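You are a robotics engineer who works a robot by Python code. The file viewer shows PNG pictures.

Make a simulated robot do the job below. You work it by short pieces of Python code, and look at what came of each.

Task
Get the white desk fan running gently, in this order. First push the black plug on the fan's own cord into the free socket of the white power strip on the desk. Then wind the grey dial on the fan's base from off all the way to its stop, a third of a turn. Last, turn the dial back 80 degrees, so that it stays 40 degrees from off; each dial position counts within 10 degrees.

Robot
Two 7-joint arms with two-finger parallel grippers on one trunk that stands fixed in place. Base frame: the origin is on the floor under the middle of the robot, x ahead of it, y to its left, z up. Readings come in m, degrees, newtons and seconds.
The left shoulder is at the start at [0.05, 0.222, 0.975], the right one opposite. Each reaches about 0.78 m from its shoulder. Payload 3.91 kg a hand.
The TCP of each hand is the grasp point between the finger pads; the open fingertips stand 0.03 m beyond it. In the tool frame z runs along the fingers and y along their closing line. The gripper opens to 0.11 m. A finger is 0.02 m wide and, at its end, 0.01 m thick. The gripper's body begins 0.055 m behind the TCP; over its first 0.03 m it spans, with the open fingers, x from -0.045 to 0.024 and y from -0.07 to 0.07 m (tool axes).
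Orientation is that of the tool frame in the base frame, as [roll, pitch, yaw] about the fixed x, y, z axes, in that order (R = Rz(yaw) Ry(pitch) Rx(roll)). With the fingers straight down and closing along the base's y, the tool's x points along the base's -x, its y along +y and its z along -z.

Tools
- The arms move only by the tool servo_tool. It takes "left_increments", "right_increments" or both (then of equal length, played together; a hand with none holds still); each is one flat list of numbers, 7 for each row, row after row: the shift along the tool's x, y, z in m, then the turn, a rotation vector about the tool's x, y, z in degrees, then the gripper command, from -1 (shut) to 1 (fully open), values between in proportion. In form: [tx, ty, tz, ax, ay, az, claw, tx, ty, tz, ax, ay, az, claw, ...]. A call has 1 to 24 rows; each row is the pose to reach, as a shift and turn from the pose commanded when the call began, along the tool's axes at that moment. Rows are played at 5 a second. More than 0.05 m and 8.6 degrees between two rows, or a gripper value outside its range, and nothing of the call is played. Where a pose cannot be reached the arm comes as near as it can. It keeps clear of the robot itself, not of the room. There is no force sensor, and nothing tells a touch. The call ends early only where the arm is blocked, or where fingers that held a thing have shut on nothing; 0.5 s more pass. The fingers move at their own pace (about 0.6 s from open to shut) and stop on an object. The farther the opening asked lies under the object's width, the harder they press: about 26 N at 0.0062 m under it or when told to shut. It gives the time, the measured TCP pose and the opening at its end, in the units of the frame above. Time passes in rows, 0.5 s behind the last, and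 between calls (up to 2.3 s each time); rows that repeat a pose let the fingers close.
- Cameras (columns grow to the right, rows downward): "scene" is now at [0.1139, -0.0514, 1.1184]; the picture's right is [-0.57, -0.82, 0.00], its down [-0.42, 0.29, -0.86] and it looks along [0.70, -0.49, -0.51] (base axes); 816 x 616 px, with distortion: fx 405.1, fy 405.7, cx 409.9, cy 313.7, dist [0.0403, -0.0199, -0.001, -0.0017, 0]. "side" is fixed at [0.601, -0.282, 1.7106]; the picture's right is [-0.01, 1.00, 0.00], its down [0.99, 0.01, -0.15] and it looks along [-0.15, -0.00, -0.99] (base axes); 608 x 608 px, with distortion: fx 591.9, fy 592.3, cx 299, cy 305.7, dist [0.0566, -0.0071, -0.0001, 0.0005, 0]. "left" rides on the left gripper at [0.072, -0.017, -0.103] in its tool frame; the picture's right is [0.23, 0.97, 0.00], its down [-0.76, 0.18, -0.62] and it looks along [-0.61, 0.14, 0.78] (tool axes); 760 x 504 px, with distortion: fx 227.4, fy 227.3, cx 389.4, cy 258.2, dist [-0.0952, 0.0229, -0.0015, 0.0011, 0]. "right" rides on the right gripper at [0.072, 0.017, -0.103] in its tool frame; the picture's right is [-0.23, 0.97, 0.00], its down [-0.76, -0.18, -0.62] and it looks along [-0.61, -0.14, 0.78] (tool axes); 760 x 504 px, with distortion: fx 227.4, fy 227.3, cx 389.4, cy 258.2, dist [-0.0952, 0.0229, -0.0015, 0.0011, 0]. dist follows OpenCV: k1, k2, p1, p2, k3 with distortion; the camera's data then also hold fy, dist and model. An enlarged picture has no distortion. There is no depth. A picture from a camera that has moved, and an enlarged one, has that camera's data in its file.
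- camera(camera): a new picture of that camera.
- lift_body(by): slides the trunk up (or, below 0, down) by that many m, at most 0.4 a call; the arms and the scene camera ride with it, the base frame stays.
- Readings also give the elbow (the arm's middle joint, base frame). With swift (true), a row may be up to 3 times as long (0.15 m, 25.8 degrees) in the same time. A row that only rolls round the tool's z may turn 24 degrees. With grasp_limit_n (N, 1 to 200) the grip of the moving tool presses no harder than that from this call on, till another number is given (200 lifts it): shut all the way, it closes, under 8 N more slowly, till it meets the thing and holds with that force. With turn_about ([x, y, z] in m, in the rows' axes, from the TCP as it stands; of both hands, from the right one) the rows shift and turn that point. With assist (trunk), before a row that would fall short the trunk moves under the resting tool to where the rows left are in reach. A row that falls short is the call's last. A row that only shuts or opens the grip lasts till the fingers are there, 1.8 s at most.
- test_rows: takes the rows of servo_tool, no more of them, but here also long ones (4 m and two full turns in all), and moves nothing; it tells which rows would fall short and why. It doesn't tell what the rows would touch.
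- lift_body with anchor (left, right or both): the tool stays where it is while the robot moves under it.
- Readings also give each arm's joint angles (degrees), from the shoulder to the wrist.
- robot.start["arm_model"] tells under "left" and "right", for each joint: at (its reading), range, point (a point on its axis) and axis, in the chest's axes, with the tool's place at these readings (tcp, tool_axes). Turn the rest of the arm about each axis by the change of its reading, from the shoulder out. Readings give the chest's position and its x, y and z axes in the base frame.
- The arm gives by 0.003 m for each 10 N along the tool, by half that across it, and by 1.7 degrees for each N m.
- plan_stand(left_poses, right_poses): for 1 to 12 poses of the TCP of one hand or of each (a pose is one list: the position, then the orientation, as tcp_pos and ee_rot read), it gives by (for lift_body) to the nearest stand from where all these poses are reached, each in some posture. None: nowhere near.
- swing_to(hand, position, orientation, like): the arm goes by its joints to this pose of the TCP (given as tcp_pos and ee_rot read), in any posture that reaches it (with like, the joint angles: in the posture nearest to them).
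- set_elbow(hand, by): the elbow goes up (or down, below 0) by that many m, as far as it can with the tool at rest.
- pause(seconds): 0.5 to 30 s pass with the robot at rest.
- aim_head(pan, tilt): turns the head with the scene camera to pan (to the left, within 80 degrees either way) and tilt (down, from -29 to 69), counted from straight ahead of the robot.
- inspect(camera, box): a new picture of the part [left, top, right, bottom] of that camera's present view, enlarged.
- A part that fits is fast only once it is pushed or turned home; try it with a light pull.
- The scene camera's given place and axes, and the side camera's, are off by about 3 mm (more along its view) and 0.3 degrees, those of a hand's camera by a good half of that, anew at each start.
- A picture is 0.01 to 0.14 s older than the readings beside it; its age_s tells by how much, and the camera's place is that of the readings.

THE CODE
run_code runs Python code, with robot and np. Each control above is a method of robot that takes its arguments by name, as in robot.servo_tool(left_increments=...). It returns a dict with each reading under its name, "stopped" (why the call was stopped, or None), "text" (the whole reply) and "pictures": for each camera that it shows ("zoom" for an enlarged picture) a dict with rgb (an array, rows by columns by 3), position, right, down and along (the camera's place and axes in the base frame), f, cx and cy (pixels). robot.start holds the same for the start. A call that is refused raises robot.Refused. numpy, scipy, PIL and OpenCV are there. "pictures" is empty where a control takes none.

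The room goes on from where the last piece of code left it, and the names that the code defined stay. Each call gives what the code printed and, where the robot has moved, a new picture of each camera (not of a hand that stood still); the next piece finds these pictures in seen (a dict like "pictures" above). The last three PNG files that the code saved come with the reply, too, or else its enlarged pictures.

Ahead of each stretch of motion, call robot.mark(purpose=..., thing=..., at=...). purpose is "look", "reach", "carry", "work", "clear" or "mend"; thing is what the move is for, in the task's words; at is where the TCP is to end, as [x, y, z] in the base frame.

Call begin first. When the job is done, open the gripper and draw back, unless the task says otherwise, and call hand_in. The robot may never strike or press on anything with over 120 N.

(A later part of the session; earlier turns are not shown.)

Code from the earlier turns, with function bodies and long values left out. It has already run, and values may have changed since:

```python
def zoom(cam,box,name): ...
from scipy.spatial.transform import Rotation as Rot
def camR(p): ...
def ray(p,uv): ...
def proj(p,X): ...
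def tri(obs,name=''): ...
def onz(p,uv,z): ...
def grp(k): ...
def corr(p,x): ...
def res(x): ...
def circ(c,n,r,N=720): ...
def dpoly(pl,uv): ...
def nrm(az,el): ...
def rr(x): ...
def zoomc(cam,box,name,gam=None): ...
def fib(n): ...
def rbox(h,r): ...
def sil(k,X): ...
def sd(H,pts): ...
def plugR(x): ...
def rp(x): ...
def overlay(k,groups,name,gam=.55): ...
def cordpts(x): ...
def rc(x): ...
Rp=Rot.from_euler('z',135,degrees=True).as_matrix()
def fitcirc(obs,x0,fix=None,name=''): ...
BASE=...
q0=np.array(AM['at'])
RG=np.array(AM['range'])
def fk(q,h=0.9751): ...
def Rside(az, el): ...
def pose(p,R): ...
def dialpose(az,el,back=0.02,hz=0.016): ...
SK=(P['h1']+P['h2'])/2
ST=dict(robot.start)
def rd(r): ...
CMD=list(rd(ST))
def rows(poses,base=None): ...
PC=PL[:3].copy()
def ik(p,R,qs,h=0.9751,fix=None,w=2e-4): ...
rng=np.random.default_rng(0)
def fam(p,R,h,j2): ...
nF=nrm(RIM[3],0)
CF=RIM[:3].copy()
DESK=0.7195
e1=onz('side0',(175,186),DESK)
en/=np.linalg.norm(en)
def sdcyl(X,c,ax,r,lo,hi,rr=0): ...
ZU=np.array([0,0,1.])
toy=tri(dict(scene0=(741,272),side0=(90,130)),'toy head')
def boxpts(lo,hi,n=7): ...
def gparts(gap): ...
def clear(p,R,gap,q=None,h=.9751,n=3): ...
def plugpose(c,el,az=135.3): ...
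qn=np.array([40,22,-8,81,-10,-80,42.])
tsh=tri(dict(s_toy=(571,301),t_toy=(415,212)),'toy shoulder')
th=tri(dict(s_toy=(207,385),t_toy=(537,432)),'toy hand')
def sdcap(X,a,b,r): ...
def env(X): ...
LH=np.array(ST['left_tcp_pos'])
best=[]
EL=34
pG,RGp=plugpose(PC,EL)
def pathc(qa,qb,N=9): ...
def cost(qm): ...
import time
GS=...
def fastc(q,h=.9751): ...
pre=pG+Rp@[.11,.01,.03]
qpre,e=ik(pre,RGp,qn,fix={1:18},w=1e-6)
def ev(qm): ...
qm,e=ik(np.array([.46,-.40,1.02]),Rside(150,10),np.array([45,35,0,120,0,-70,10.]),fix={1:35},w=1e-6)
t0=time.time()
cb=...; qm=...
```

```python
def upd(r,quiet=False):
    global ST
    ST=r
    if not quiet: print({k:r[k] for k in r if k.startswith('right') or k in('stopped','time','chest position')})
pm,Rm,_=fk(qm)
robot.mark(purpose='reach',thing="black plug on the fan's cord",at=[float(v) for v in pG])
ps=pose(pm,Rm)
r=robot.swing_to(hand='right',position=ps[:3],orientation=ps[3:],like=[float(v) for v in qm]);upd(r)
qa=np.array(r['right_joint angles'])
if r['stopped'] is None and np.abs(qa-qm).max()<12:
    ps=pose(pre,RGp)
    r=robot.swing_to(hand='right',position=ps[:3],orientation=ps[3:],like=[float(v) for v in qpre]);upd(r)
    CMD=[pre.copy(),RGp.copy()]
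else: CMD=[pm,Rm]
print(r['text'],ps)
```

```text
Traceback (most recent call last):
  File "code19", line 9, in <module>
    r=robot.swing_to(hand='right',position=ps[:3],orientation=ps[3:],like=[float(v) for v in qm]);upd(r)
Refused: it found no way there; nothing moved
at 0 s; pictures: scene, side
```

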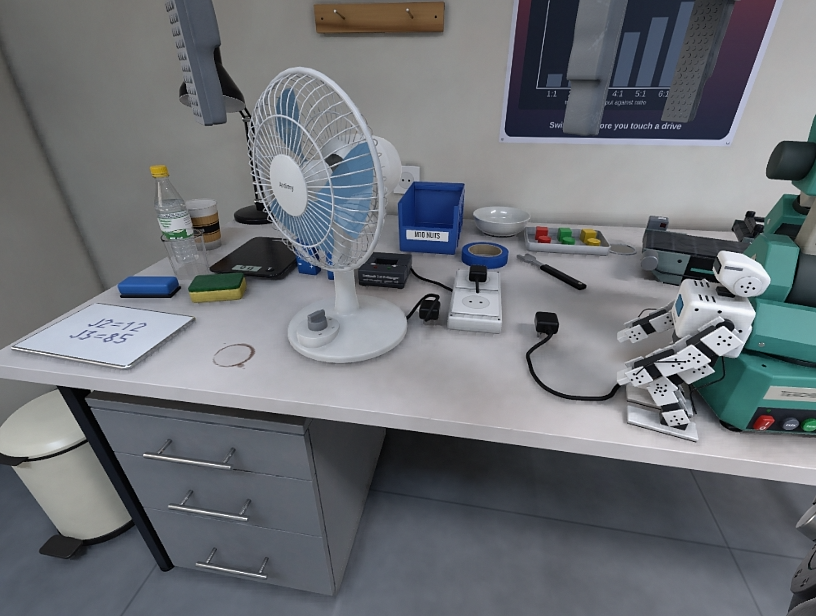

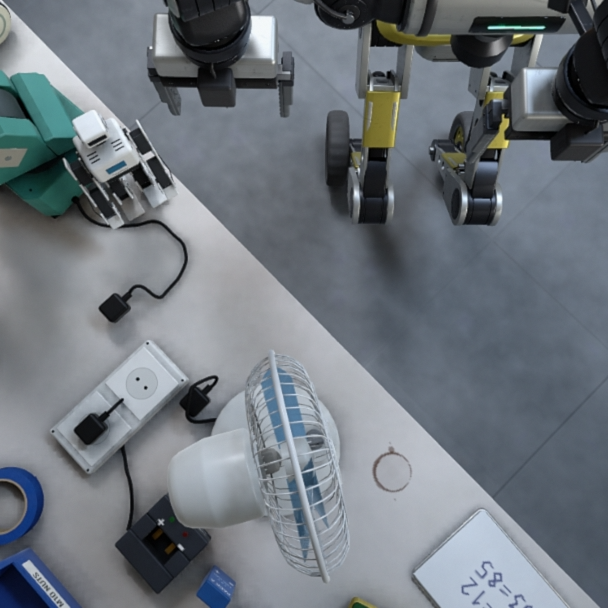

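```python
print(robot.plan_stand(right_poses=[pose(pm,Rm)])['text'],robot.plan_stand(right_poses=[pose(pre,RGp)])['text'])
path=[(*fk(q)[:2],1) for q in np.r_[np.linspace(q0,qm,13)[1:],np.linspace(qm,qpre,7)[1:]]]
print(robot.test_rows(right_increments=rows(path))['text'])
print(robot.test_rows(right_increments=rows([(pm,Rm,1)]))['text'])
print(robot.test_rows(right_increments=rows([(pre,RGp,1),(pG,RGp,1)]))['text'])
for x in (.30,.27,.25,.23,.21):
    w=np.array([x,-.33,1.05]);R=Rside(160,0);print(round(np.linalg.norm(w-[.05,-.222,.975]),3),robot.plan_stand(right_poses=[pose(w+R[:,2]*.19,R)])['text'])
for j4 in (120,125,130,136,144):
    q=q0.copy();q[3]=j4;J=fk(q)[2];print(j4,np.linalg.norm(J[5]-J[1]))
```

```text
by: 0.0 by: 0.0
right hand would fall short: row 9, 10, 11, 12, 13, 14, 15, 16 (row 9: joint 3, 7 at its end (1 is at the shoulder); short by 0.007 m and 67.0 degrees; another posture of the arm reaches the last pose; with assist the robot looks for a place from which the rows are in reach)
right hand would fall short: row 1 (row 1: joint 5 at its end (1 is at the shoulder); short by 0.029 m and 15.0 degrees; another posture of the arm reaches the last pose; with assist the robot looks for a place from which the rows are in reach)
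every row is in reach
solution.py:74: UserWarning: Gimbal lock detected. Setting third angle to zero since it is not possible to uniquely determine all angles.
0.282 by: 0.0
0.256 by: 0.0
0.239 by: 0.0
0.223 by: 0.0
0.207 by: -0.1
120 0.32758328820792365
125 0.3060382150356971
130 0.28391269842558897
136 0.2566560385525442
144 0.2192411603714014
at 0 s; pictures: scene, side
```

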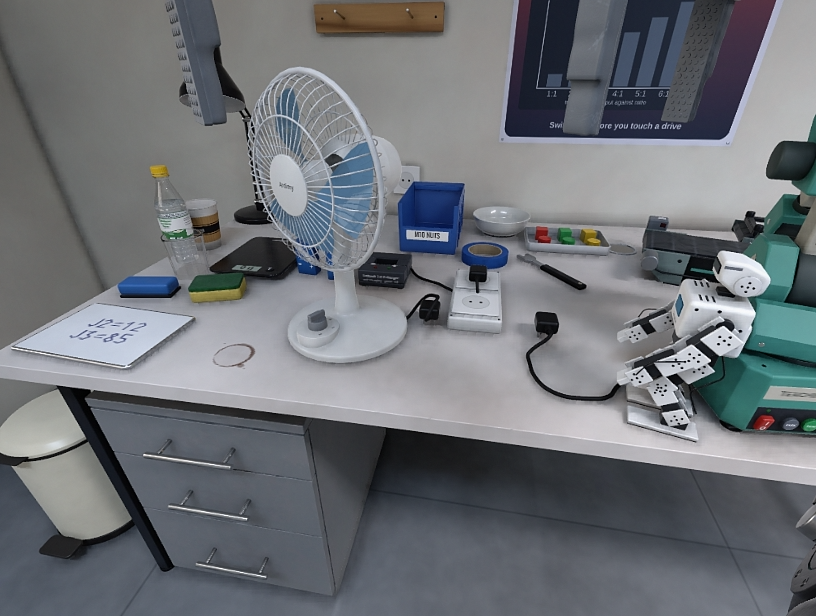

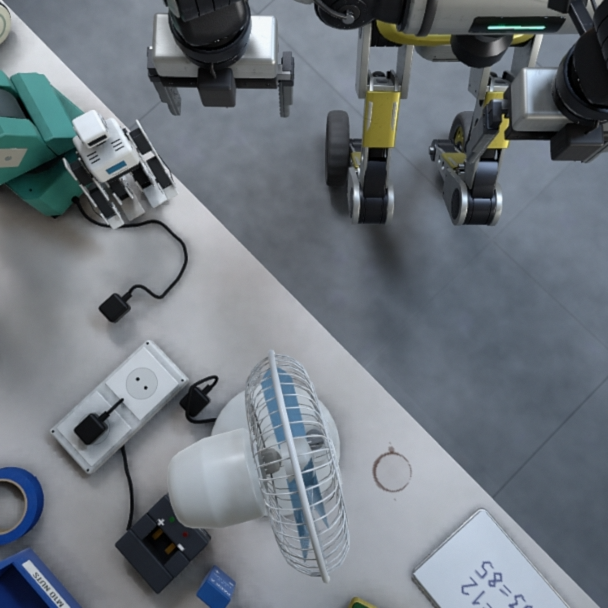

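```python
qm136=qm.copy()
def dev(qa,qb):
    A=np.array([fk(q)[0] for q in np.linspace(qa,qb,7)]);return np.linalg.norm(A-np.linspace(A[0],A[-1],7),axis=1).max()
print(pose(pm,Rm),dev(q0,qm136))
CAND={}
for lim in (128,122):
    hi=RG[:,1]-8;hi[3]=lim
    qq=np.minimum(qm136,hi);qb=qq;cb=(ev(qq)[0]+2*dev(q0,qq),)
    t0=time.time()
    while time.time()-t0<22:
        qq=np.clip(qb+rng.normal(size=7)*rng.choice([1,3,8]),RG[:,0]+8,hi);c=ev(qq);c=(c[0]+2*dev(q0,qq),)+c[1:]
        if c[0]<cb[0]: qb,cb=qq,c
    CAND[lim]=qb;print(qb,cb,dev(q0,qb),dev(qb,qpre))
    for a,c,J in pathc(q0,qb,5)+pathc(qb,qpre,6)[1:]: print(a,J[3],J[5],c[:2])
```

```text
[0.4541545602437324, -0.40365098257646365, 0.9969845018849797, -78.36452252298359, 23.566034821181905, -109.24773959022436] 0.1495434370018269
[  5.6407  70.4652  -1.3261 128.     -19.6616 -57.6723  -1.245 ] (np.float64(2.361750085546071), np.float64(0.6459860895236151), {'cage': 46, 'cageS': 43, 'motor': 107, 'col': 82, 'base': 32, 'desk': 52, 'toy': 20, 'green': 98, 'lhand': 143}) 0.1305328883047049 0.0660947011836243
[ 0.2835 -0.3617  1.1127] [ 0.0445 -0.4503  1.1672] [ 0.2835 -0.3617  1.3027] [(171, 'fing', 'lhand'), (171, 'upper', 'green')]
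[ 0.3893 -0.3072  1.0685] [ 0.0541 -0.4917  1.1028] [ 0.3096 -0.4085  1.2081] [(123, 'fore', 'green'), (128, 'fing', 'cageS')]
[ 0.4621 -0.2906  1.0852] [ 0.0636 -0.5151  1.0297] [ 0.3242 -0.4193  1.1086] [(66, 'fing', 'cage'), (75, 'fing', 'cageS')]
[ 0.4976 -0.3462  1.0811] [ 0.0723 -0.5188  0.9529] [ 0.3255 -0.3965  1.0184] [(44, 'fing', 'cageS'), (45, 'fore', 'toy')]
[ 0.4837 -0.4185  0.9948] [ 0.0797 -0.5025  0.8776] [ 0.313  -0.3484  0.9496] [(18, 'fore', 'toy'), (51, 'upper', 'toy')]
[ 0.4866 -0.4487  0.9622] [ 0.0944 -0.4794  0.8308] [ 0.3286 -0.3466  0.935 ] [(22, 'fore', 'toy'), (53, 'upper', 'toy')]
[ 0.4915 -0.4593  0.9199] [ 0.1144 -0.4476  0.7907] [ 0.3467 -0.3363  0.9211] [(33, 'fore', 'toy'), (61, 'cam', 'toy')]
[ 0.4994 -0.4482  0.8742] [ 0.138  -0.4081  0.7591] [ 0.3666 -0.3171  0.9101] [(49, 'fore', 'toy'), (71, 'cam', 'desk')]
[ 0.5092 -0.4153  0.8319] [ 0.1633 -0.3623  0.7374] [ 0.3872 -0.2888  0.9041] [(52, 'cam', 'desk'), (66, 'fing', 'base')]
[ 0.5187 -0.3629  0.7988] [ 0.188  -0.3118  0.7263] [ 0.4067 -0.2521  0.9051] [(32, 'fing', 'base'), (54, 'fing', 'desk')]
[ 11.7096  74.4517  -9.806  122.     -22.4478 -50.7306   3.3731] (np.float64(2.6866060474756672), np.float64(0.6107534065506256), {'cage': 43, 'cageS': 43, 'motor': 92, 'col': 82, 'base': 32, 'desk': 53, 'toy': 11, 'green': 95, 'lhand': 150}) 0.1104495729809071 0.05977629711829849
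[ 0.2835 -0.3617  1.1127] [ 0.0445 -0.4503  1.1672] [ 0.2835 -0.3617  1.3027] [(171, 'fing', 'lhand'), (171, 'upper', 'green')]
[ 0.3889 -0.3212  1.0689] [ 0.0504 -0.4898  1.1069] [ 0.3086 -0.416   1.2127] [(123, 'fing', 'cage'), (123, 'fore', 'green')]
[ 0.4677 -0.3119  1.0767] [ 0.0595 -0.5134  1.039 ] [ 0.3268 -0.4339  1.1137] [(58, 'fing', 'cage'), (68, 'fing', 'cageS')]
[ 0.5111 -0.3602  1.0681] [ 0.0717 -0.5196  0.9679] [ 0.3357 -0.4151  1.0197] [(43, 'fing', 'cageS'), (43, 'fore', 'toy')]
[ 0.5082 -0.4223  0.9908] [ 0.0861 -0.508   0.8978] [ 0.3331 -0.3657  0.9433] [(9, 'fore', 'toy'), (45, 'upper', 'toy')]
[ 0.51   -0.4458  0.9645] [ 0.1032 -0.4863  0.8471] [ 0.3468 -0.3551  0.9293] [(10, 'fore', 'toy'), (37, 'upper', 'toy')]
[ 0.5121 -0.4542  0.9264] [ 0.1234 -0.4544  0.8029] [ 0.3617 -0.3384  0.9172] [(24, 'fore', 'toy'), (55, 'upper', 'toy')]
[ 0.5149 -0.4439  0.8819] [ 0.1454 -0.4136  0.7672] [ 0.3773 -0.3155  0.9084] [(44, 'fore', 'toy'), (71, 'fing', 'cage')]
[ 0.5177 -0.4131  0.8372] [ 0.1676 -0.3655  0.7414] [ 0.3927 -0.2865  0.904 ] [(53, 'cam', 'desk'), (65, 'fing', 'cage')]
[ 0.5187 -0.3629  0.7988] [ 0.188  -0.3118  0.7263] [ 0.4067 -0.2521  0.9051] [(32, 'fing', 'base'), (54, 'fing', 'desk')]
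at 0 s; pictures: none, as the robot has not moved
```

```python
hi=RG[:,1]-8;hi[3]=133
qb=CAND[128].copy();cb=(ev(qb)[0]+20*max(0,dev(q0,qb)-.115),)
t0=time.time()
while time.time()-t0<25:
    qq=np.clip(qb+rng.normal(size=7)*rng.choice([1,3,8]),RG[:,0]+8,hi);c=ev(qq);c=(c[0]+20*max(0,dev(q0,qq)-.115),)+c[1:]
    if c[0]<cb[0]: qb,cb=qq,c
qm=qb;print(qb,cb,dev(q0,qb),dev(qb,qpre))
for a,c,J in pathc(q0,qb,5)+pathc(qb,qpre,6)[1:]: print(a,J[3],J[5],c[:2])
def swing(q):
    global CMD
    p,R,_=fk(q,ST['chest position'][2]);ps=pose(p,R)
    r=robot.swing_to(hand='right',position=ps[:3],orientation=ps[3:],like=[float(v) for v in q]);upd(r);CMD=[p,R];return r
if cb[2]['toy']>=18 and cb[2]['cage']>=35:
    try: swing(qm)
    except robot.Refused as e: print('refused',e)
```

```text
[-15.4245  75.1467   9.7274 133.     -19.1457  -9.2033 -25.2763] (np.float64(1.6774902576898922), np.float64(0.6285754077065735), {'cage': 44, 'cageS': 45, 'motor': 130, 'col': 82, 'base': 32, 'desk': 42, 'toy': 32, 'green': 98, 'lhand': 111}) 0.07633554030779839 0.12385540460815249
[ 0.2835 -0.3617  1.1127] [ 0.0445 -0.4503  1.1672] [ 0.2835 -0.3617  1.3027] [(171, 'fing', 'lhand'), (171, 'upper', 'green')]
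[ 0.3571 -0.3051  1.0314] [ 0.0653 -0.4887  1.1081] [ 0.323  -0.3932  1.1962] [(125, 'fore', 'green'), (127, 'upper', 'green')]
[ 0.4029 -0.2485  0.9928] [ 0.0738 -0.5123  1.04  ] [ 0.3345 -0.398   1.088 ] [(87, 'fing', 'cageS'), (90, 'fing', 'cage')]
[ 0.4343 -0.229   0.9753] [ 0.0685 -0.5198  0.9685] [ 0.3197 -0.3796  0.9924] [(49, 'fore', 'toy'), (53, 'fing', 'cageS')]
[ 0.4487 -0.2507  0.9404] [ 0.0496 -0.5107  0.8995] [ 0.2848 -0.3447  0.9208] [(33, 'fore', 'toy'), (70, 'fing', 'cageS')]
[ 0.4846 -0.3362  0.9482] [ 0.0531 -0.49    0.8439] [ 0.2996 -0.3545  0.9089] [(31, 'fore', 'toy'), (47, 'fing', 'cage')]
[ 0.5004 -0.403   0.9263] [ 0.0724 -0.4583  0.7942] [ 0.3202 -0.351   0.8963] [(36, 'fore', 'toy'), (60, 'cam', 'toy')]
[ 0.5081 -0.4328  0.8824] [ 0.1044 -0.4168  0.7557] [ 0.3468 -0.3327  0.8881] [(48, 'fore', 'toy'), (65, 'cam', 'desk')]
[ 0.5145 -0.4182  0.8338] [ 0.1448 -0.3673  0.7323] [ 0.3772 -0.2994  0.8896] [(42, 'cam', 'desk'), (65, 'fing', 'base')]
[ 0.5187 -0.3629  0.7988] [ 0.188  -0.3118  0.7263] [ 0.4067 -0.2521  0.9051] [(32, 'fing', 'base'), (54, 'fing', 'desk')]
{'stopped': None, 'time': 4.0, 'right_tcp_pos': [0.4486, -0.2497, 0.9393], 'right_ee_rot': [-83.0, -28.5, -63.5], 'right_finger_gap': 0.11, 'right_joint angles': [38.0, 91.9, -51.9, 133.0, -62.1, -21.3, 25.5], 'right_elbow': [0.0625, -0.5181, 0.9772], 'chest position': [-0.0001, 0.0001, 0.9753]}
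at 4 s; pictures: scene, right, side
```

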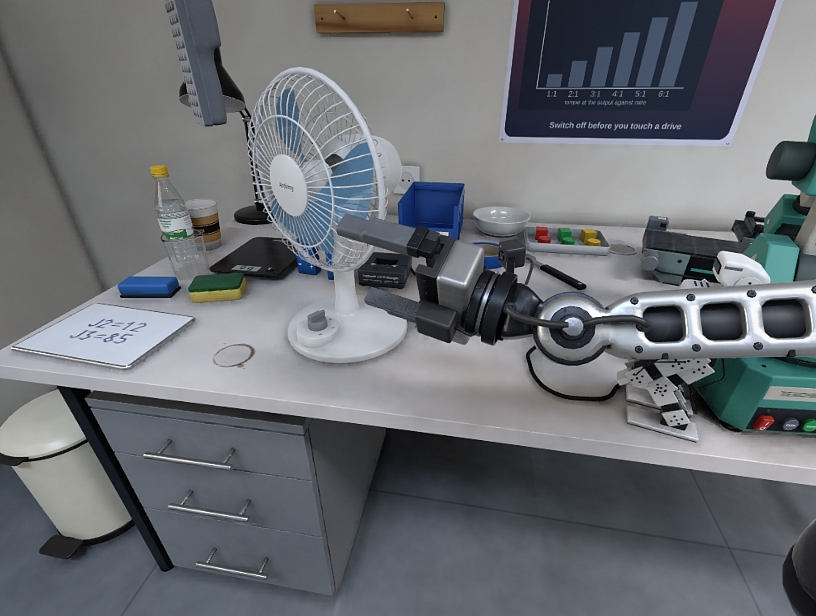

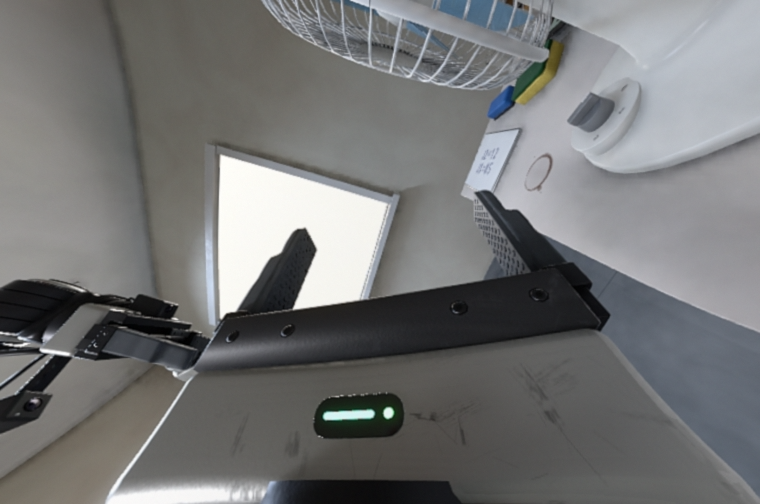

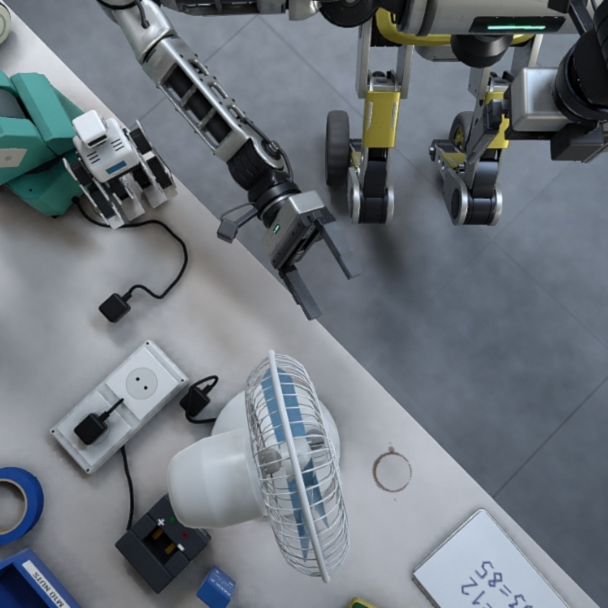

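```python
qa=np.array(ST['right_joint angles']);print(fk(qa)[0])
for j2 in (-5,10,18,30,45,55):
    qb,e=ik(pre,RGp,qpre,fix={1:j2},w=1e-6)
    o=[fastc(q) for q in np.linspace(qa,qb,21)]
    print(np.round(qb),round(e,4),{k:min(c[k] for _,c in o) for k in o[0][1]},round(dev(qa,qb),3))
for a,c,J in pathc(qa,qpre,9): print(a,J[3],J[5],c[:3])
```

```text
[ 0.4483 -0.25    0.9398]
[ 25.  -5.   9. 111. -36. -83.  21.] 0.0 {'cage': -32, 'cageS': -26, 'motor': 45, 'col': 78, 'base': 32, 'desk': 53, 'toy': -2, 'green': 87, 'lhand': 131} 0.197
[ 24.  10.  -1. 111. -27. -92.  34.] 0.0 {'cage': -43, 'cageS': -33, 'motor': 44, 'col': 71, 'base': 32, 'desk': 53, 'toy': 0, 'green': 88, 'lhand': 143} 0.163
[ 25.  18.  -7. 111. -21. -95.  41.] 0.0 {'cage': -42, 'cageS': -32, 'motor': 47, 'col': 70, 'base': 32, 'desk': 53, 'toy': 1, 'green': 88, 'lhand': 146} 0.148
[ 28.  30. -17. 111. -11. -98.  54.] 0.0 {'cage': -35, 'cageS': -25, 'motor': 55, 'col': 70, 'base': 32, 'desk': 53, 'toy': 0, 'green': 87, 'lhand': 148} 0.129
[  37.   45.  -35.  111.    3. -100.   71.] 0.0 {'cage': -18, 'cageS': -8, 'motor': 71, 'col': 71, 'base': 32, 'desk': 53, 'toy': -7, 'green': 87, 'lhand': 148} 0.109
[ 54.  55. -58. 111.  15. -97.  86.] 0.0 {'cage': -1, 'cageS': 9, 'motor': 88, 'col': 72, 'base': 32, 'desk': 53, 'toy': -21, 'green': 84, 'lhand': 148} 0.093
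[ 0.4483 -0.25    0.9398] [ 0.0633 -0.5202  0.9781] [ 0.2846 -0.3444  0.9195] [(46, 'fore', 'toy'), (71, 'fing', 'cageS'), (73, 'fing', 'cage')]
[ 0.4729 -0.252   0.9788] [ 0.0921 -0.5155  0.9412] [ 0.3076 -0.3247  0.9195] [(27, 'fore', 'toy'), (34, 'fing', 'cageS'), (38, 'fing', 'cage')]
[ 0.4928 -0.2684  1.0072] [ 0.1179 -0.5037  0.9037] [ 0.3276 -0.3061  0.9212] [(8, 'fore', 'toy'), (12, 'fing', 'cage'), (16, 'fing', 'cageS')]
[ 0.5093 -0.2957  1.0191] [ 0.1401 -0.4851  0.8669] [ 0.3451 -0.2899  0.9237] [(-16, 'fing', 'cage'), (-9, 'fing', 'cageS'), (0, 'upper', 'toy')]
[ 0.5225 -0.3281  1.0106] [ 0.1583 -0.4602  0.8316] [ 0.3604 -0.2768  0.9258] [(-36, 'fing', 'cage'), (-26, 'fing', 'cageS'), (14, 'upper', 'toy')]
[ 0.5318 -0.358   0.9804] [ 0.1723 -0.4296  0.799 ] [ 0.374  -0.2671  0.9263] [(-36, 'fing', 'cage'), (-26, 'fing', 'cageS'), (32, 'body', 'cage')]
[ 0.5356 -0.3776  0.9309] [ 0.1818 -0.394   0.77  ] [ 0.3863 -0.2603  0.9238] [(-10, 'fing', 'cage'), (-7, 'fing', 'cageS'), (24, 'body', 'cage')]
[ 0.5318 -0.3805  0.8677] [ 0.187  -0.3545  0.7455] [ 0.3972 -0.2558  0.9171] [(24, 'fing', 'cage'), (33, 'fing', 'cageS'), (34, 'body', 'cage')]
[ 0.5187 -0.3629  0.7988] [ 0.188  -0.3118  0.7263] [ 0.4067 -0.2521  0.9051] [(32, 'fing', 'base'), (54, 'fing', 'desk'), (57, 'cam', 'desk')]
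at 4 s; pictures: none, as the robot has not moved
```

```python
from scipy.spatial.transform import Slerp
def gcmd(gap): return float(np.clip(gap/0.055-1,-1,1))
def line(p0,R0,g0,p1,R1,g1,n,ease=True):
    s=np.arange(1,n+1)/n
    if ease: s=.5*s+.5*(3*s**2-2*s**3)
    Rs=Slerp([0,1],Rot.from_matrix([R0,R1]))(np.clip(s,0,1)).as_matrix()
    return [(p0+(p1-p0)*t,R,g0+(g1-g0)*t) for t,R in zip(s,Rs)]
CMD[1]=Rot.from_matrix(CMD[1]).as_matrix()
print(Rot.from_matrix(CMD[1].T@RGp).magnitude()*57.3)
path=line(CMD[0],CMD[1],1,pre,RGp,gcmd(.07),20)
print(robot.test_rows(right_increments=rows(path))['text'])
q=qa.copy()
for p,R,g in path:
    q,e=ik(p,R,q);print(np.round(q),fk(q)[2][3],clear(p,R,(g+1)*.055,q))
```

```text
150.58455471707347
every row is in reach
[ 37.  91. -53. 133. -60. -25.  25.] [ 0.0661 -0.52    0.9739] [(44, 'fore', 'toy'), (71, 'fing', 'cageS'), (72, 'fing', 'cage')]
[ 36.  90. -54. 133. -58. -30.  25.] [ 0.0705 -0.5197  0.9671] [(40, 'fore', 'toy'), (72, 'fing', 'cageS'), (73, 'fing', 'cage')]
[ 35.  88. -55. 133. -56. -35.  25.] [ 0.0761 -0.5188  0.9579] [(35, 'fore', 'toy'), (73, 'fing', 'cage'), (74, 'fing', 'cageS')]
[ 34.  85. -55. 133. -54. -41.  26.] [ 0.083  -0.5172  0.9463] [(31, 'fore', 'toy'), (63, 'upper', 'toy'), (71, 'fing', 'cageS')]
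[ 33.  82. -56. 133. -52. -47.  27.] [ 0.0907 -0.5146  0.9324] [(25, 'fore', 'toy'), (49, 'upper', 'toy'), (66, 'fing', 'cage')]
[ 32.  78. -56. 133. -49. -53.  29.] [ 0.0992 -0.5105  0.9167] [(21, 'fore', 'toy'), (36, 'upper', 'toy'), (61, 'fing', 'cage')]
[ 31.  75. -56. 132. -47. -60.  31.] [ 0.1081 -0.5049  0.8998] [(17, 'fore', 'toy'), (24, 'upper', 'toy'), (59, 'fing', 'cage')]
[ 30.  71. -55. 131. -44. -65.  33.] [ 0.1172 -0.4977  0.8825] [(14, 'fore', 'toy'), (15, 'upper', 'toy'), (57, 'fing', 'cage')]
[ 30.  67. -54. 130. -41. -71.  35.] [ 0.1262 -0.489   0.8658] [(11, 'upper', 'toy'), (14, 'fore', 'toy'), (58, 'fing', 'cage')]
[ 30.  63. -52. 129. -38. -76.  38.] [ 0.135  -0.4793  0.8501] [(12, 'upper', 'toy'), (17, 'fore', 'toy'), (53, 'cam', 'desk')]
[ 30.  59. -50. 128. -34. -81.  41.] [ 0.1435 -0.469   0.8361] [(17, 'upper', 'toy'), (22, 'fore', 'toy'), (49, 'cam', 'desk')]
[ 30.  55. -47. 126. -30. -85.  43.] [ 0.1514 -0.4584  0.8239] [(23, 'upper', 'toy'), (28, 'fore', 'toy'), (48, 'cam', 'desk')]
[ 30.  52. -45. 124. -26. -88.  46.] [ 0.1587 -0.4481  0.8135] [(29, 'upper', 'toy'), (34, 'fore', 'toy'), (48, 'cam', 'desk')]
[ 30.  49. -42. 122. -22. -91.  49.] [ 0.1653 -0.4382  0.8048] [(34, 'upper', 'toy'), (38, 'fore', 'toy'), (49, 'cam', 'desk')]
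[ 30.  46. -38. 120. -19. -94.  52.] [ 0.1712 -0.4289  0.7975] [(38, 'upper', 'toy'), (42, 'fore', 'toy'), (51, 'cam', 'desk')]
[ 30.  44. -35. 118. -15. -95.  55.] [ 0.1765 -0.4205  0.7916] [(42, 'upper', 'toy'), (45, 'fore', 'toy'), (52, 'cam', 'desk')]
[ 31.  42. -32. 116. -12. -97.  57.] [ 0.1811 -0.4129  0.7869] [(46, 'upper', 'toy'), (47, 'fore', 'toy'), (52, 'fing', 'base')]
[ 31.  40. -30. 114.  -9. -98.  59.] [ 0.1851 -0.4063  0.7832] [(47, 'fing', 'base'), (49, 'fore', 'toy'), (49, 'upper', 'toy')]
[ 31.  39. -27. 112.  -6. -99.  61.] [ 0.1884 -0.4007  0.7804] [(42, 'fing', 'base'), (50, 'fore', 'toy'), (51, 'upper', 'toy')]
[  31.   37.  -25.  111.   -5. -100.   62.] [ 0.1912 -0.3963  0.7784] [(39, 'fing', 'base'), (50, 'fore', 'toy'), (53, 'upper', 'toy')]
at 4 s; pictures: scene, side
```

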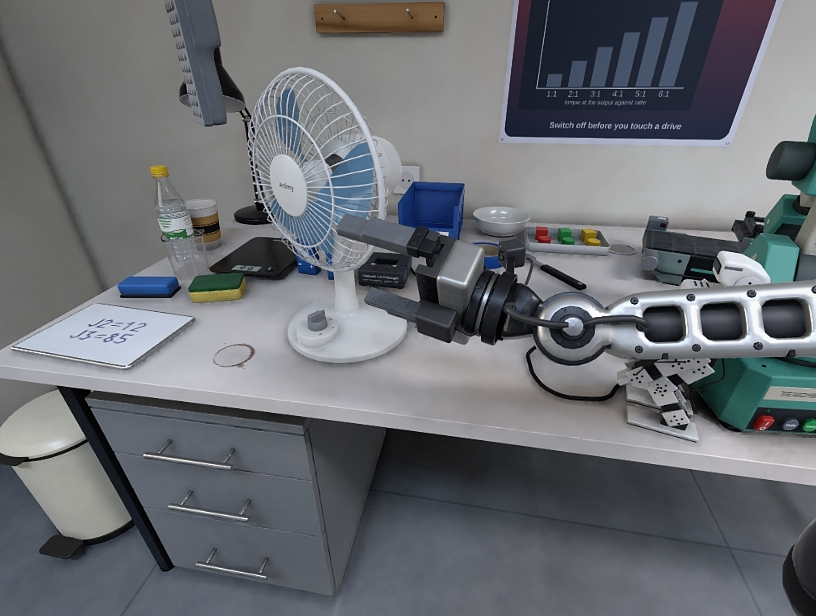

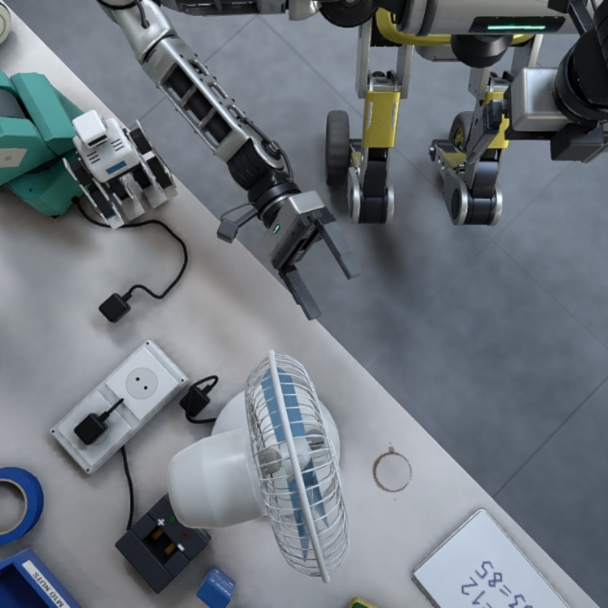

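```python
w0=CMD[0]-CMD[1][:,2]*.19;w1=np.array([.285,-.315,.905])
SL=Slerp([0,1],Rot.from_matrix([CMD[1],RGp]))
path=[]
N=13
for i in range(1,N+1):
    s=i/N;R=SL(.66*s).as_matrix();path.append((w0+(w1-w0)*s+R[:,2]*.19,R,1+(gcmd(.08)-1)*s))
print(robot.test_rows(right_increments=rows(path))['text'])
q=qa.copy()
for p,R,g in path:
    q,e=ik(p,R,q);print(p,np.round(q),fk(q)[2][3],clear(p,R,(g+1)*.055,q))
```

```text
every row is in reach
[ 0.4545 -0.2618  0.948 ] [ 38.  92. -52. 133. -56. -26.  25.] [ 0.0645 -0.5201  0.9766] [(46, 'fore', 'toy'), (63, 'fing', 'cage'), (63, 'fing', 'cageS')]
[ 0.4594 -0.2741  0.9539] [ 38.  91. -52. 133. -52. -31.  27.] [ 0.0661 -0.52    0.9745] [(46, 'fore', 'toy'), (56, 'fing', 'cage'), (59, 'fing', 'cageS')]
[ 0.4634 -0.2874  0.958 ] [ 38.  91. -52. 133. -48. -36.  28.] [ 0.0677 -0.5199  0.9724] [(45, 'fore', 'toy'), (51, 'fing', 'cage'), (58, 'fing', 'cageS')]
[ 0.4665 -0.3014  0.9601] [ 38.  90. -52. 134. -44. -41.  31.] [ 0.0693 -0.5198  0.9703] [(44, 'fore', 'toy'), (49, 'fing', 'cage'), (57, 'fing', 'cageS')]
[ 0.4685 -0.3159  0.9603] [ 38.  89. -52. 134. -41. -46.  33.] [ 0.071  -0.5196  0.9681] [(43, 'fore', 'toy'), (48, 'fing', 'cage'), (56, 'fing', 'cageS')]
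[ 0.4695 -0.3305  0.9585] [ 38.  89. -52. 134. -37. -51.  36.] [ 0.0726 -0.5195  0.9659] [(42, 'fore', 'toy'), (48, 'fing', 'cage'), (58, 'fing', 'cageS')]
[ 0.4694 -0.345   0.9548] [ 38.  88. -52. 134. -34. -55.  39.] [ 0.0742 -0.5193  0.9637] [(41, 'fore', 'toy'), (51, 'fing', 'cage'), (61, 'fing', 'cageS')]
[ 0.4682 -0.359   0.949 ] [ 37.  88. -52. 134. -31. -60.  43.] [ 0.0759 -0.519   0.9615] [(40, 'fore', 'toy'), (55, 'fing', 'cage'), (65, 'fing', 'cageS')]
[ 0.466  -0.3723  0.9415] [ 37.  87. -52. 134. -27. -64.  46.] [ 0.0775 -0.5188  0.9592] [(39, 'fore', 'toy'), (59, 'cam', 'toy'), (61, 'fing', 'cage')]
[ 0.4628 -0.3845  0.9322] [ 37.  87. -52. 134. -24. -69.  50.] [ 0.0791 -0.5185  0.9568] [(38, 'fore', 'toy'), (54, 'cam', 'toy'), (69, 'fing', 'cage')]
[ 0.4586 -0.3955  0.9212] [ 37.  86. -52. 135. -20. -73.  54.] [ 0.0808 -0.5182  0.9544] [(37, 'fore', 'toy'), (51, 'cam', 'toy'), (68, 'upper', 'toy')]
[ 0.4536 -0.4049  0.9089] [ 36.  86. -51. 135. -16. -76.  58.] [ 0.0824 -0.5178  0.952 ] [(37, 'fore', 'toy'), (51, 'cam', 'toy'), (66, 'upper', 'toy')]
[ 0.4477 -0.4126  0.8953] [ 36.  85. -51. 135. -12. -80.  63.] [ 0.084  -0.5174  0.9494] [(36, 'fore', 'toy'), (55, 'cam', 'toy'), (63, 'upper', 'toy')]
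at 4 s; pictures: scene, side
```

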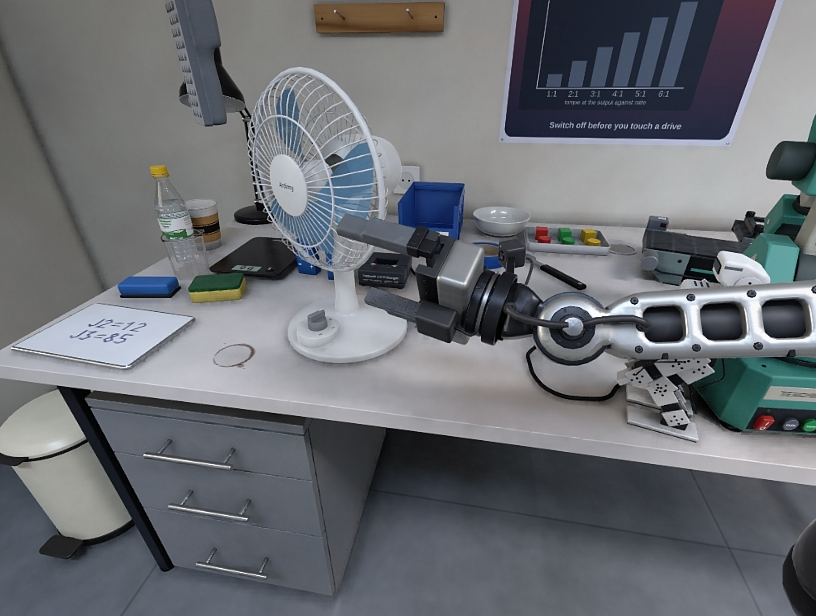

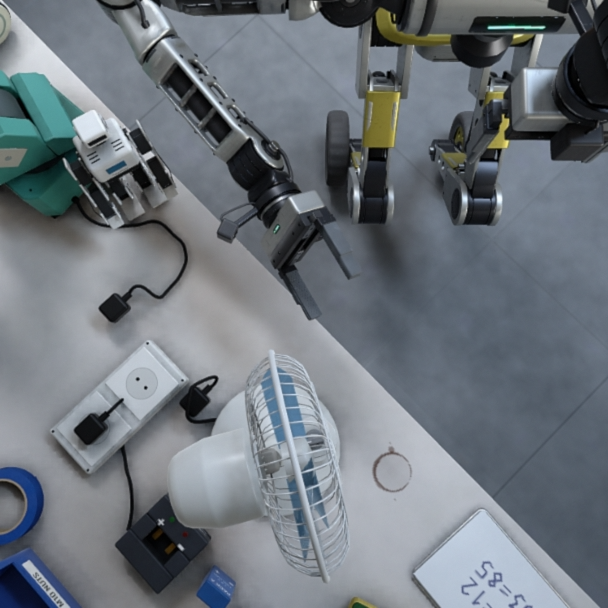

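```python
r=robot.set_elbow(hand='right',by=-0.24);upd(r)
qa=np.array(ST['right_joint angles'])
path=line(CMD[0],CMD[1],1,pre,RGp,gcmd(.07),23)
print(robot.test_rows(right_increments=rows(path))['text'])
q=qa.copy()
for p,R,g in path:
    q,e=ik(p,R,q);print(np.round(q),fk(q)[2][3],clear(p,R,(g+1)*.055,q))
```

```text
{'stopped': None, 'time': 7.0, 'right_tcp_pos': [0.4487, -0.2497, 0.9393], 'right_ee_rot': [-82.9, -28.7, -63.4], 'right_finger_gap': 0.11, 'right_joint angles': [38.6, 92.0, -52.0, 133.0, -61.6, -21.0, 25.1], 'right_elbow': [0.0618, -0.5191, 0.9726], 'right hand out of reach, approached as far as the arm can': 'row 1', 'chest position': [0.0002, 0.0005, 0.9722]}
every row is in reach
[ 38.  91. -53. 133. -60. -24.  25.] [ 0.0656 -0.5201  0.9746] [(44, 'fore', 'toy'), (71, 'fing', 'cageS'), (72, 'fing', 'cage')]
[ 37.  90. -54. 133. -58. -29.  25.] [ 0.0692 -0.5198  0.9691] [(41, 'fore', 'toy'), (72, 'fing', 'cageS'), (73, 'fing', 'cage')]
[ 36.  88. -55. 133. -57. -33.  25.] [ 0.0738 -0.5192  0.9619] [(37, 'fore', 'toy'), (73, 'fing', 'cage'), (73, 'fing', 'cageS')]
[ 35.  86. -55. 134. -55. -38.  26.] [ 0.0793 -0.5182  0.9528] [(33, 'fore', 'toy'), (69, 'upper', 'toy'), (74, 'fing', 'cage')]
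[ 34.  84. -56. 133. -53. -43.  27.] [ 0.0857 -0.5165  0.9419] [(29, 'fore', 'toy'), (58, 'upper', 'toy'), (69, 'fing', 'cageS')]
[ 33.  81. -56. 133. -51. -49.  28.] [ 0.0927 -0.5138  0.9294] [(24, 'fore', 'toy'), (47, 'upper', 'toy'), (65, 'fing', 'cage')]
[ 32.  78. -56. 133. -49. -54.  29.] [ 0.1002 -0.5101  0.9156] [(21, 'fore', 'toy'), (35, 'upper', 'toy'), (61, 'fing', 'cage')]
[ 31.  75. -56. 132. -47. -59.  31.] [ 0.108  -0.5052  0.901 ] [(17, 'fore', 'toy'), (24, 'upper', 'toy'), (60, 'fing', 'cage')]
[ 31.  71. -55. 132. -45. -64.  32.] [ 0.1159 -0.4992  0.8862] [(15, 'fore', 'toy'), (16, 'upper', 'toy'), (57, 'fing', 'cage')]
[ 30.  68. -54. 131. -42. -69.  34.] [ 0.1239 -0.492   0.8715] [(11, 'upper', 'toy'), (13, 'fore', 'toy'), (58, 'fing', 'cage')]
[ 30.  64. -53. 130. -39. -74.  37.] [ 0.1317 -0.4839  0.8576] [(10, 'upper', 'toy'), (15, 'fore', 'toy'), (56, 'cam', 'desk')]
[ 30.  61. -51. 129. -36. -78.  39.] [ 0.1392 -0.4752  0.8448] [(13, 'upper', 'toy'), (18, 'fore', 'toy'), (51, 'cam', 'desk')]
[ 30.  58. -50. 127. -33. -82.  42.] [ 0.1464 -0.4662  0.8332] [(18, 'upper', 'toy'), (23, 'fore', 'toy'), (48, 'cam', 'desk')]
[ 30.  55. -47. 126. -29. -86.  44.] [ 0.1532 -0.4571  0.8231] [(23, 'upper', 'toy'), (28, 'fore', 'toy'), (48, 'cam', 'desk')]
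[ 30.  52. -45. 124. -26. -89.  47.] [ 0.1595 -0.4483  0.8143] [(28, 'upper', 'toy'), (33, 'fore', 'toy'), (48, 'cam', 'desk')]
[ 30.  49. -42. 122. -23. -91.  49.] [ 0.1652 -0.4398  0.8067] [(32, 'upper', 'toy'), (37, 'fore', 'toy'), (49, 'cam', 'desk')]
[ 30.  47. -40. 121. -19. -93.  52.] [ 0.1704 -0.4317  0.8003] [(36, 'upper', 'toy'), (40, 'fore', 'toy'), (50, 'cam', 'desk')]
[ 31.  45. -37. 119. -16. -95.  54.] [ 0.1751 -0.4243  0.7949] [(39, 'upper', 'toy'), (43, 'fore', 'toy'), (52, 'cam', 'desk')]
[ 31.  43. -34. 117. -13. -96.  56.] [ 0.1793 -0.4174  0.7904] [(43, 'upper', 'toy'), (45, 'fore', 'toy'), (53, 'cam', 'desk')]
[ 31.  41. -32. 115. -10. -97.  58.] [ 0.183  -0.4113  0.7867] [(45, 'upper', 'toy'), (47, 'fore', 'toy'), (49, 'fing', 'base')]
[ 31.  40. -29. 114.  -8. -98.  60.] [ 0.1862 -0.4059  0.7837] [(45, 'fing', 'base'), (48, 'fore', 'toy'), (48, 'upper', 'toy')]
[ 31.  39. -27. 112.  -6. -99.  61.] [ 0.189  -0.4014  0.7814] [(42, 'fing', 'base'), (49, 'fore', 'toy'), (50, 'upper', 'toy')]
[  32.   38.  -25.  111.   -4. -100.   62.] [ 0.1913 -0.3977  0.7796] [(39, 'fing', 'base'), (49, 'fore', 'toy'), (51, 'upper', 'toy')]
at 7 s; pictures: scene, side
```

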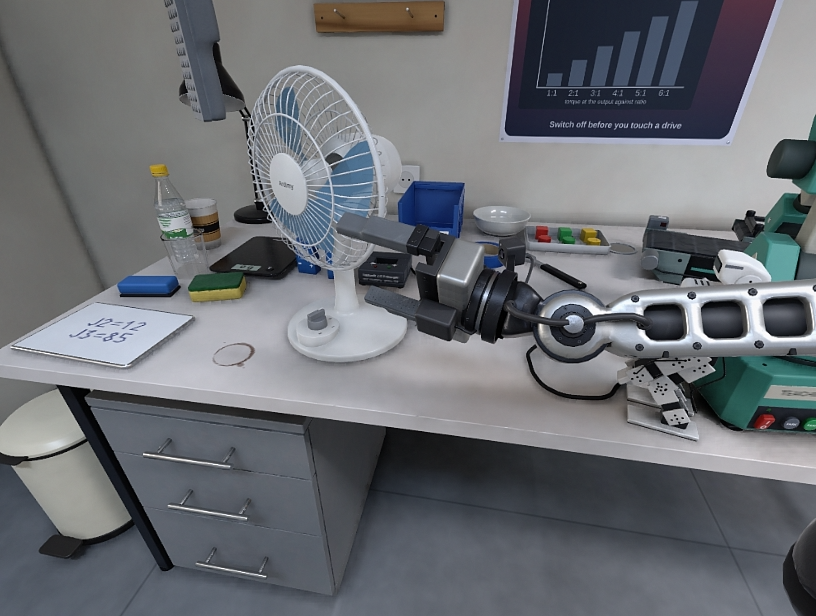

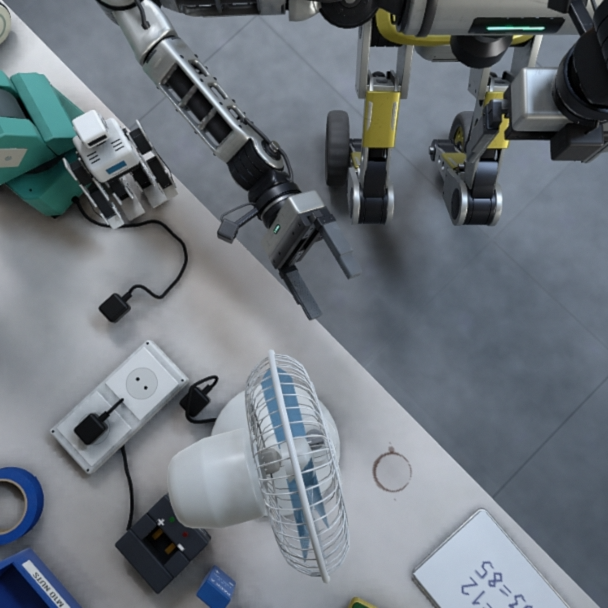

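```python
def go(path,**kw):
    global CMD
    r=robot.servo_tool(right_increments=rows(path),**kw);upd(r)
    CMD=[path[-1][0].copy(),path[-1][1].copy()]
    p,R=rd(r);print('err mm',(p-CMD[0])*1000,'deg',Rot.from_matrix(R@CMD[1].T).as_rotvec(degrees=True))
    return r
path=line(CMD[0],CMD[1],1,pre,RGp,gcmd(.07),20,ease=False)
go(path[:8]);
```

```text
{'stopped': None, 'time': 9.1, 'right_tcp_pos': [0.4763, -0.2962, 0.8843], 'right_ee_rot': [-77.1, 23.7, -94.3], 'right_finger_gap': 0.0939, 'right_joint angles': [29.7, 69.3, -53.8, 131.3, -42.6, -67.5, 33.6], 'right_elbow': [0.1175, -0.4937, 0.8717], "right joints allow a turn about the tool's z of": [240.0, -210.0], 'chest position': [0.0002, 0.0005, 0.9722]}
err mm [-0.4171 -0.6166  0.5009] deg [ 0.1652 -0.102  -0.0566]
at 9 s; pictures: scene, right, side
```

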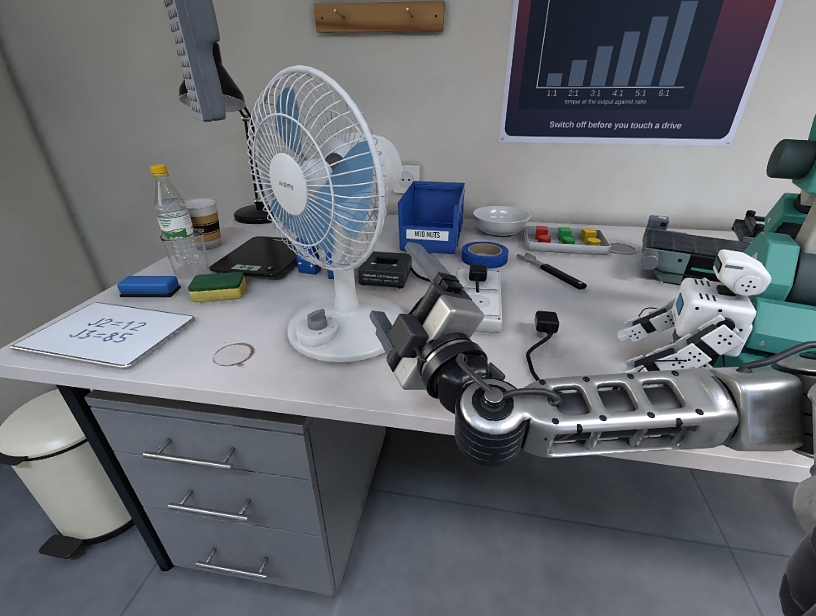

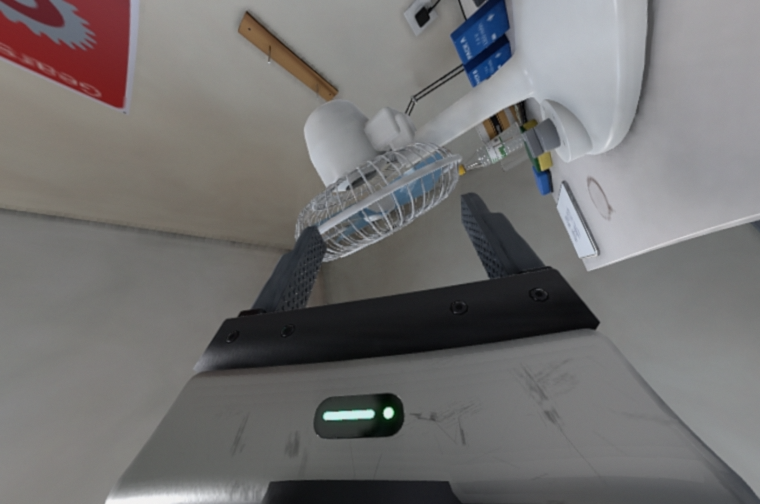

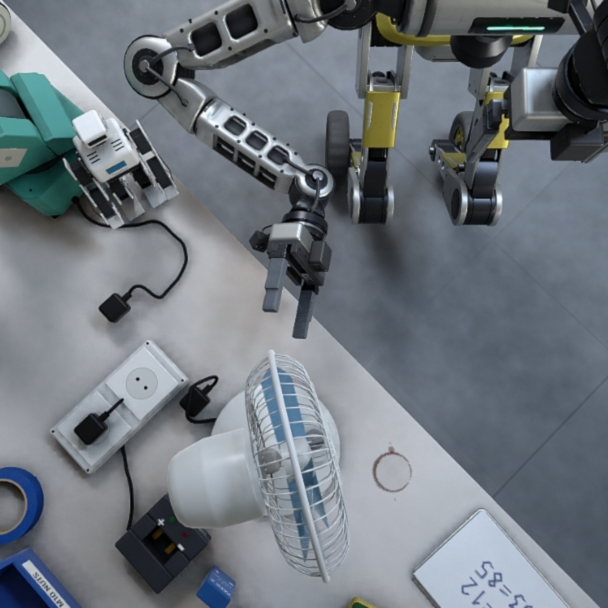

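```python
RD={}
def zr(box,name,gam=.7,cam='right'):
    zoomc(cam,box,name,gam);RD[name]=(rd(ST),[CMD[0].copy(),CMD[1].copy()],ST['right_finger_gap'])
zr([430,50,630,183],'r_dial2')
H=ST['chest position'][2]
def sim(path,q=None,every=1,h=None):
    h=h or ST['chest position'][2]
    q=np.array(ST['right_joint angles']) if q is None else q
    for i,(p,R,g) in enumerate(path):
        q,e=ik(p,R,q,h)
        if i%every==every-1 or i==len(path)-1: print(i,np.round(q),round(e,3),fk(q,h)[2][3],clear(p,R,max((g+1)*.055,.032),q,h))
    return q
q=sim(path[8:],every=3)
hov=plugpose(SK+[0,0,.036],EL)[0]
g=gcmd(.04)
q=sim(line(pre,RGp,g,pG,RGp,g,5)+line(pG+[0,0,.037],RGp,g,hov,RGp,g,5)+[(hov-[0,0,.024],RGp,g)],q,every=2)
```

```text
r_dial2 (505, 760, 3) {'position': array([ 0.3762, -0.338 ,  0.82  ]), 'right': array([ 0.2599,  0.5725, -0.7776]), 'down': array([-0.5938,  0.7298,  0.3388]), 'along': array([0.7614, 0.3737, 0.5296]), 'f': 753.5, 'cx': -126.6, 'cy': 756.5, 'age_s': 0.042}
2 [ 30.  60. -50. 128. -34. -80.  39.] 0.0 [ 0.142  -0.4711  0.836 ] [(17, 'upper', 'toy'), (22, 'fore', 'toy'), (50, 'cam', 'desk')]
5 [ 30.  51. -43. 124. -25. -89.  47.] 0.0 [ 0.161  -0.4451  0.808 ] [(31, 'upper', 'toy'), (36, 'fore', 'toy'), (48, 'cam', 'desk')]
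8 [ 31.  44. -35. 118. -15. -96.  54.] 0.0 [ 0.1775 -0.4195  0.7884] [(43, 'upper', 'toy'), (46, 'fore', 'toy'), (52, 'cam', 'desk')]
11 [  32.   37.  -25.  111.   -5. -100.   61.] 0.0 [ 0.1923 -0.3953  0.7753] [(39, 'fing', 'base'), (51, 'fore', 'toy'), (54, 'fing', 'desk')]
1 [ 34.  37. -24. 102.  -3. -92.  60.] 0.0 [ 0.1999 -0.3956  0.7813] [(27, 'fing', 'base'), (38, 'cam', 'desk'), (41, 'fore', 'toy')]
3 [ 38.  36. -24.  88.  -3. -82.  58.] 0.0 [ 0.2157 -0.3913  0.7908] [(13, 'fing', 'base'), (24, 'cam', 'desk'), (29, 'fing', 'desk')]
5 [ 43.  38. -23.  86.   1. -82.  54.] 0.0 [ 0.2255 -0.3987  0.8079] [(21, 'fore', 'toy'), (22, 'body', 'cage'), (23, 'upper', 'toy')]
7 [ 40.  43. -19.  86.   5. -79.  52.] 0.0 [ 0.2066 -0.4194  0.8124] [(4, 'fore', 'toy'), (17, 'upper', 'toy'), (53, 'body', 'cageS')]
9 [ 37.  46. -17.  85.   8. -75.  50.] 0.0 [ 0.192  -0.434   0.8174] [(-9, 'fore', 'toy'), (14, 'upper', 'toy'), (57, 'cam', 'desk')]
10 [ 35.  46. -17.  84.   7. -72.  52.] 0.0 [ 0.1866 -0.4316  0.8096] [(-11, 'fore', 'toy'), (22, 'upper', 'toy'), (33, 'cam', 'desk')]
at 9 s; pictures: r_dial2.png
```

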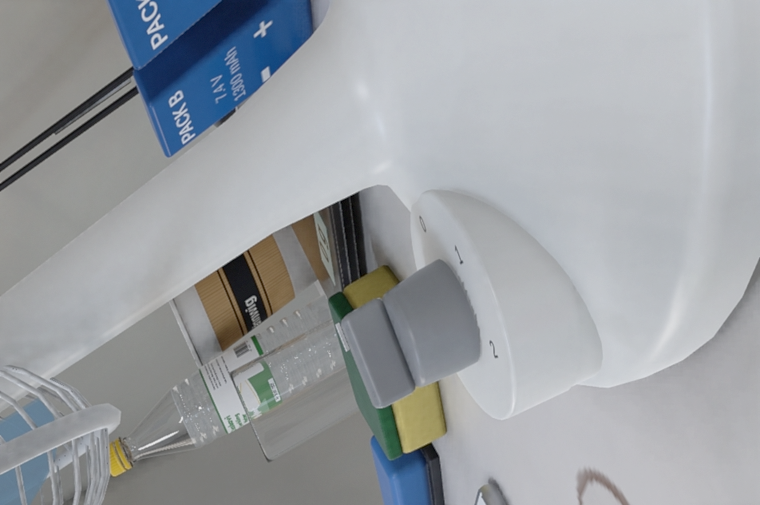

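```python
go(path[8:])
r=robot.set_elbow(hand='right',by=-0.045);upd(r)
p,R=rd(r);print('err mm',(p-CMD[0])*1000,'deg',Rot.from_matrix(R@CMD[1].T).as_rotvec(degrees=True))
```

```text
{'stopped': None, 'time': 12.0, 'right_tcp_pos': [0.5194, -0.3619, 0.7984], 'right_ee_rot': [179.8, 55.9, 135.2], 'right_finger_gap': 0.0697, 'right_joint angles': [31.8, 38.1, -25.6, 111.3, -3.8, -99.7, 62.5], 'right_elbow': [0.1901, -0.3976, 0.7792], "right joints allow a turn about the tool's z of": [160.0, -280.0], 'chest position': [0.0002, 0.0005, 0.9721]}
err mm [ 0.7075  0.9769 -0.4296] deg [ 0.1499 -0.0078  0.0657]
{'stopped': None, 'time': 13.0, 'right_tcp_pos': [0.5194, -0.3622, 0.7986], 'right_ee_rot': [179.8, 55.9, 135.3], 'right_finger_gap': 0.0697, 'right_joint angles': [26.1, 23.6, -11.7, 111.3, -16.3, -97.0, 46.8], 'right_elbow': [0.1888, -0.3363, 0.7367], 'chest position': [0.0002, 0.0005, 0.9723]}
err mm [ 0.7075  0.6769 -0.2296] deg [ 0.1499 -0.0077  0.1657]
at 13 s; pictures: scene, right, side
```

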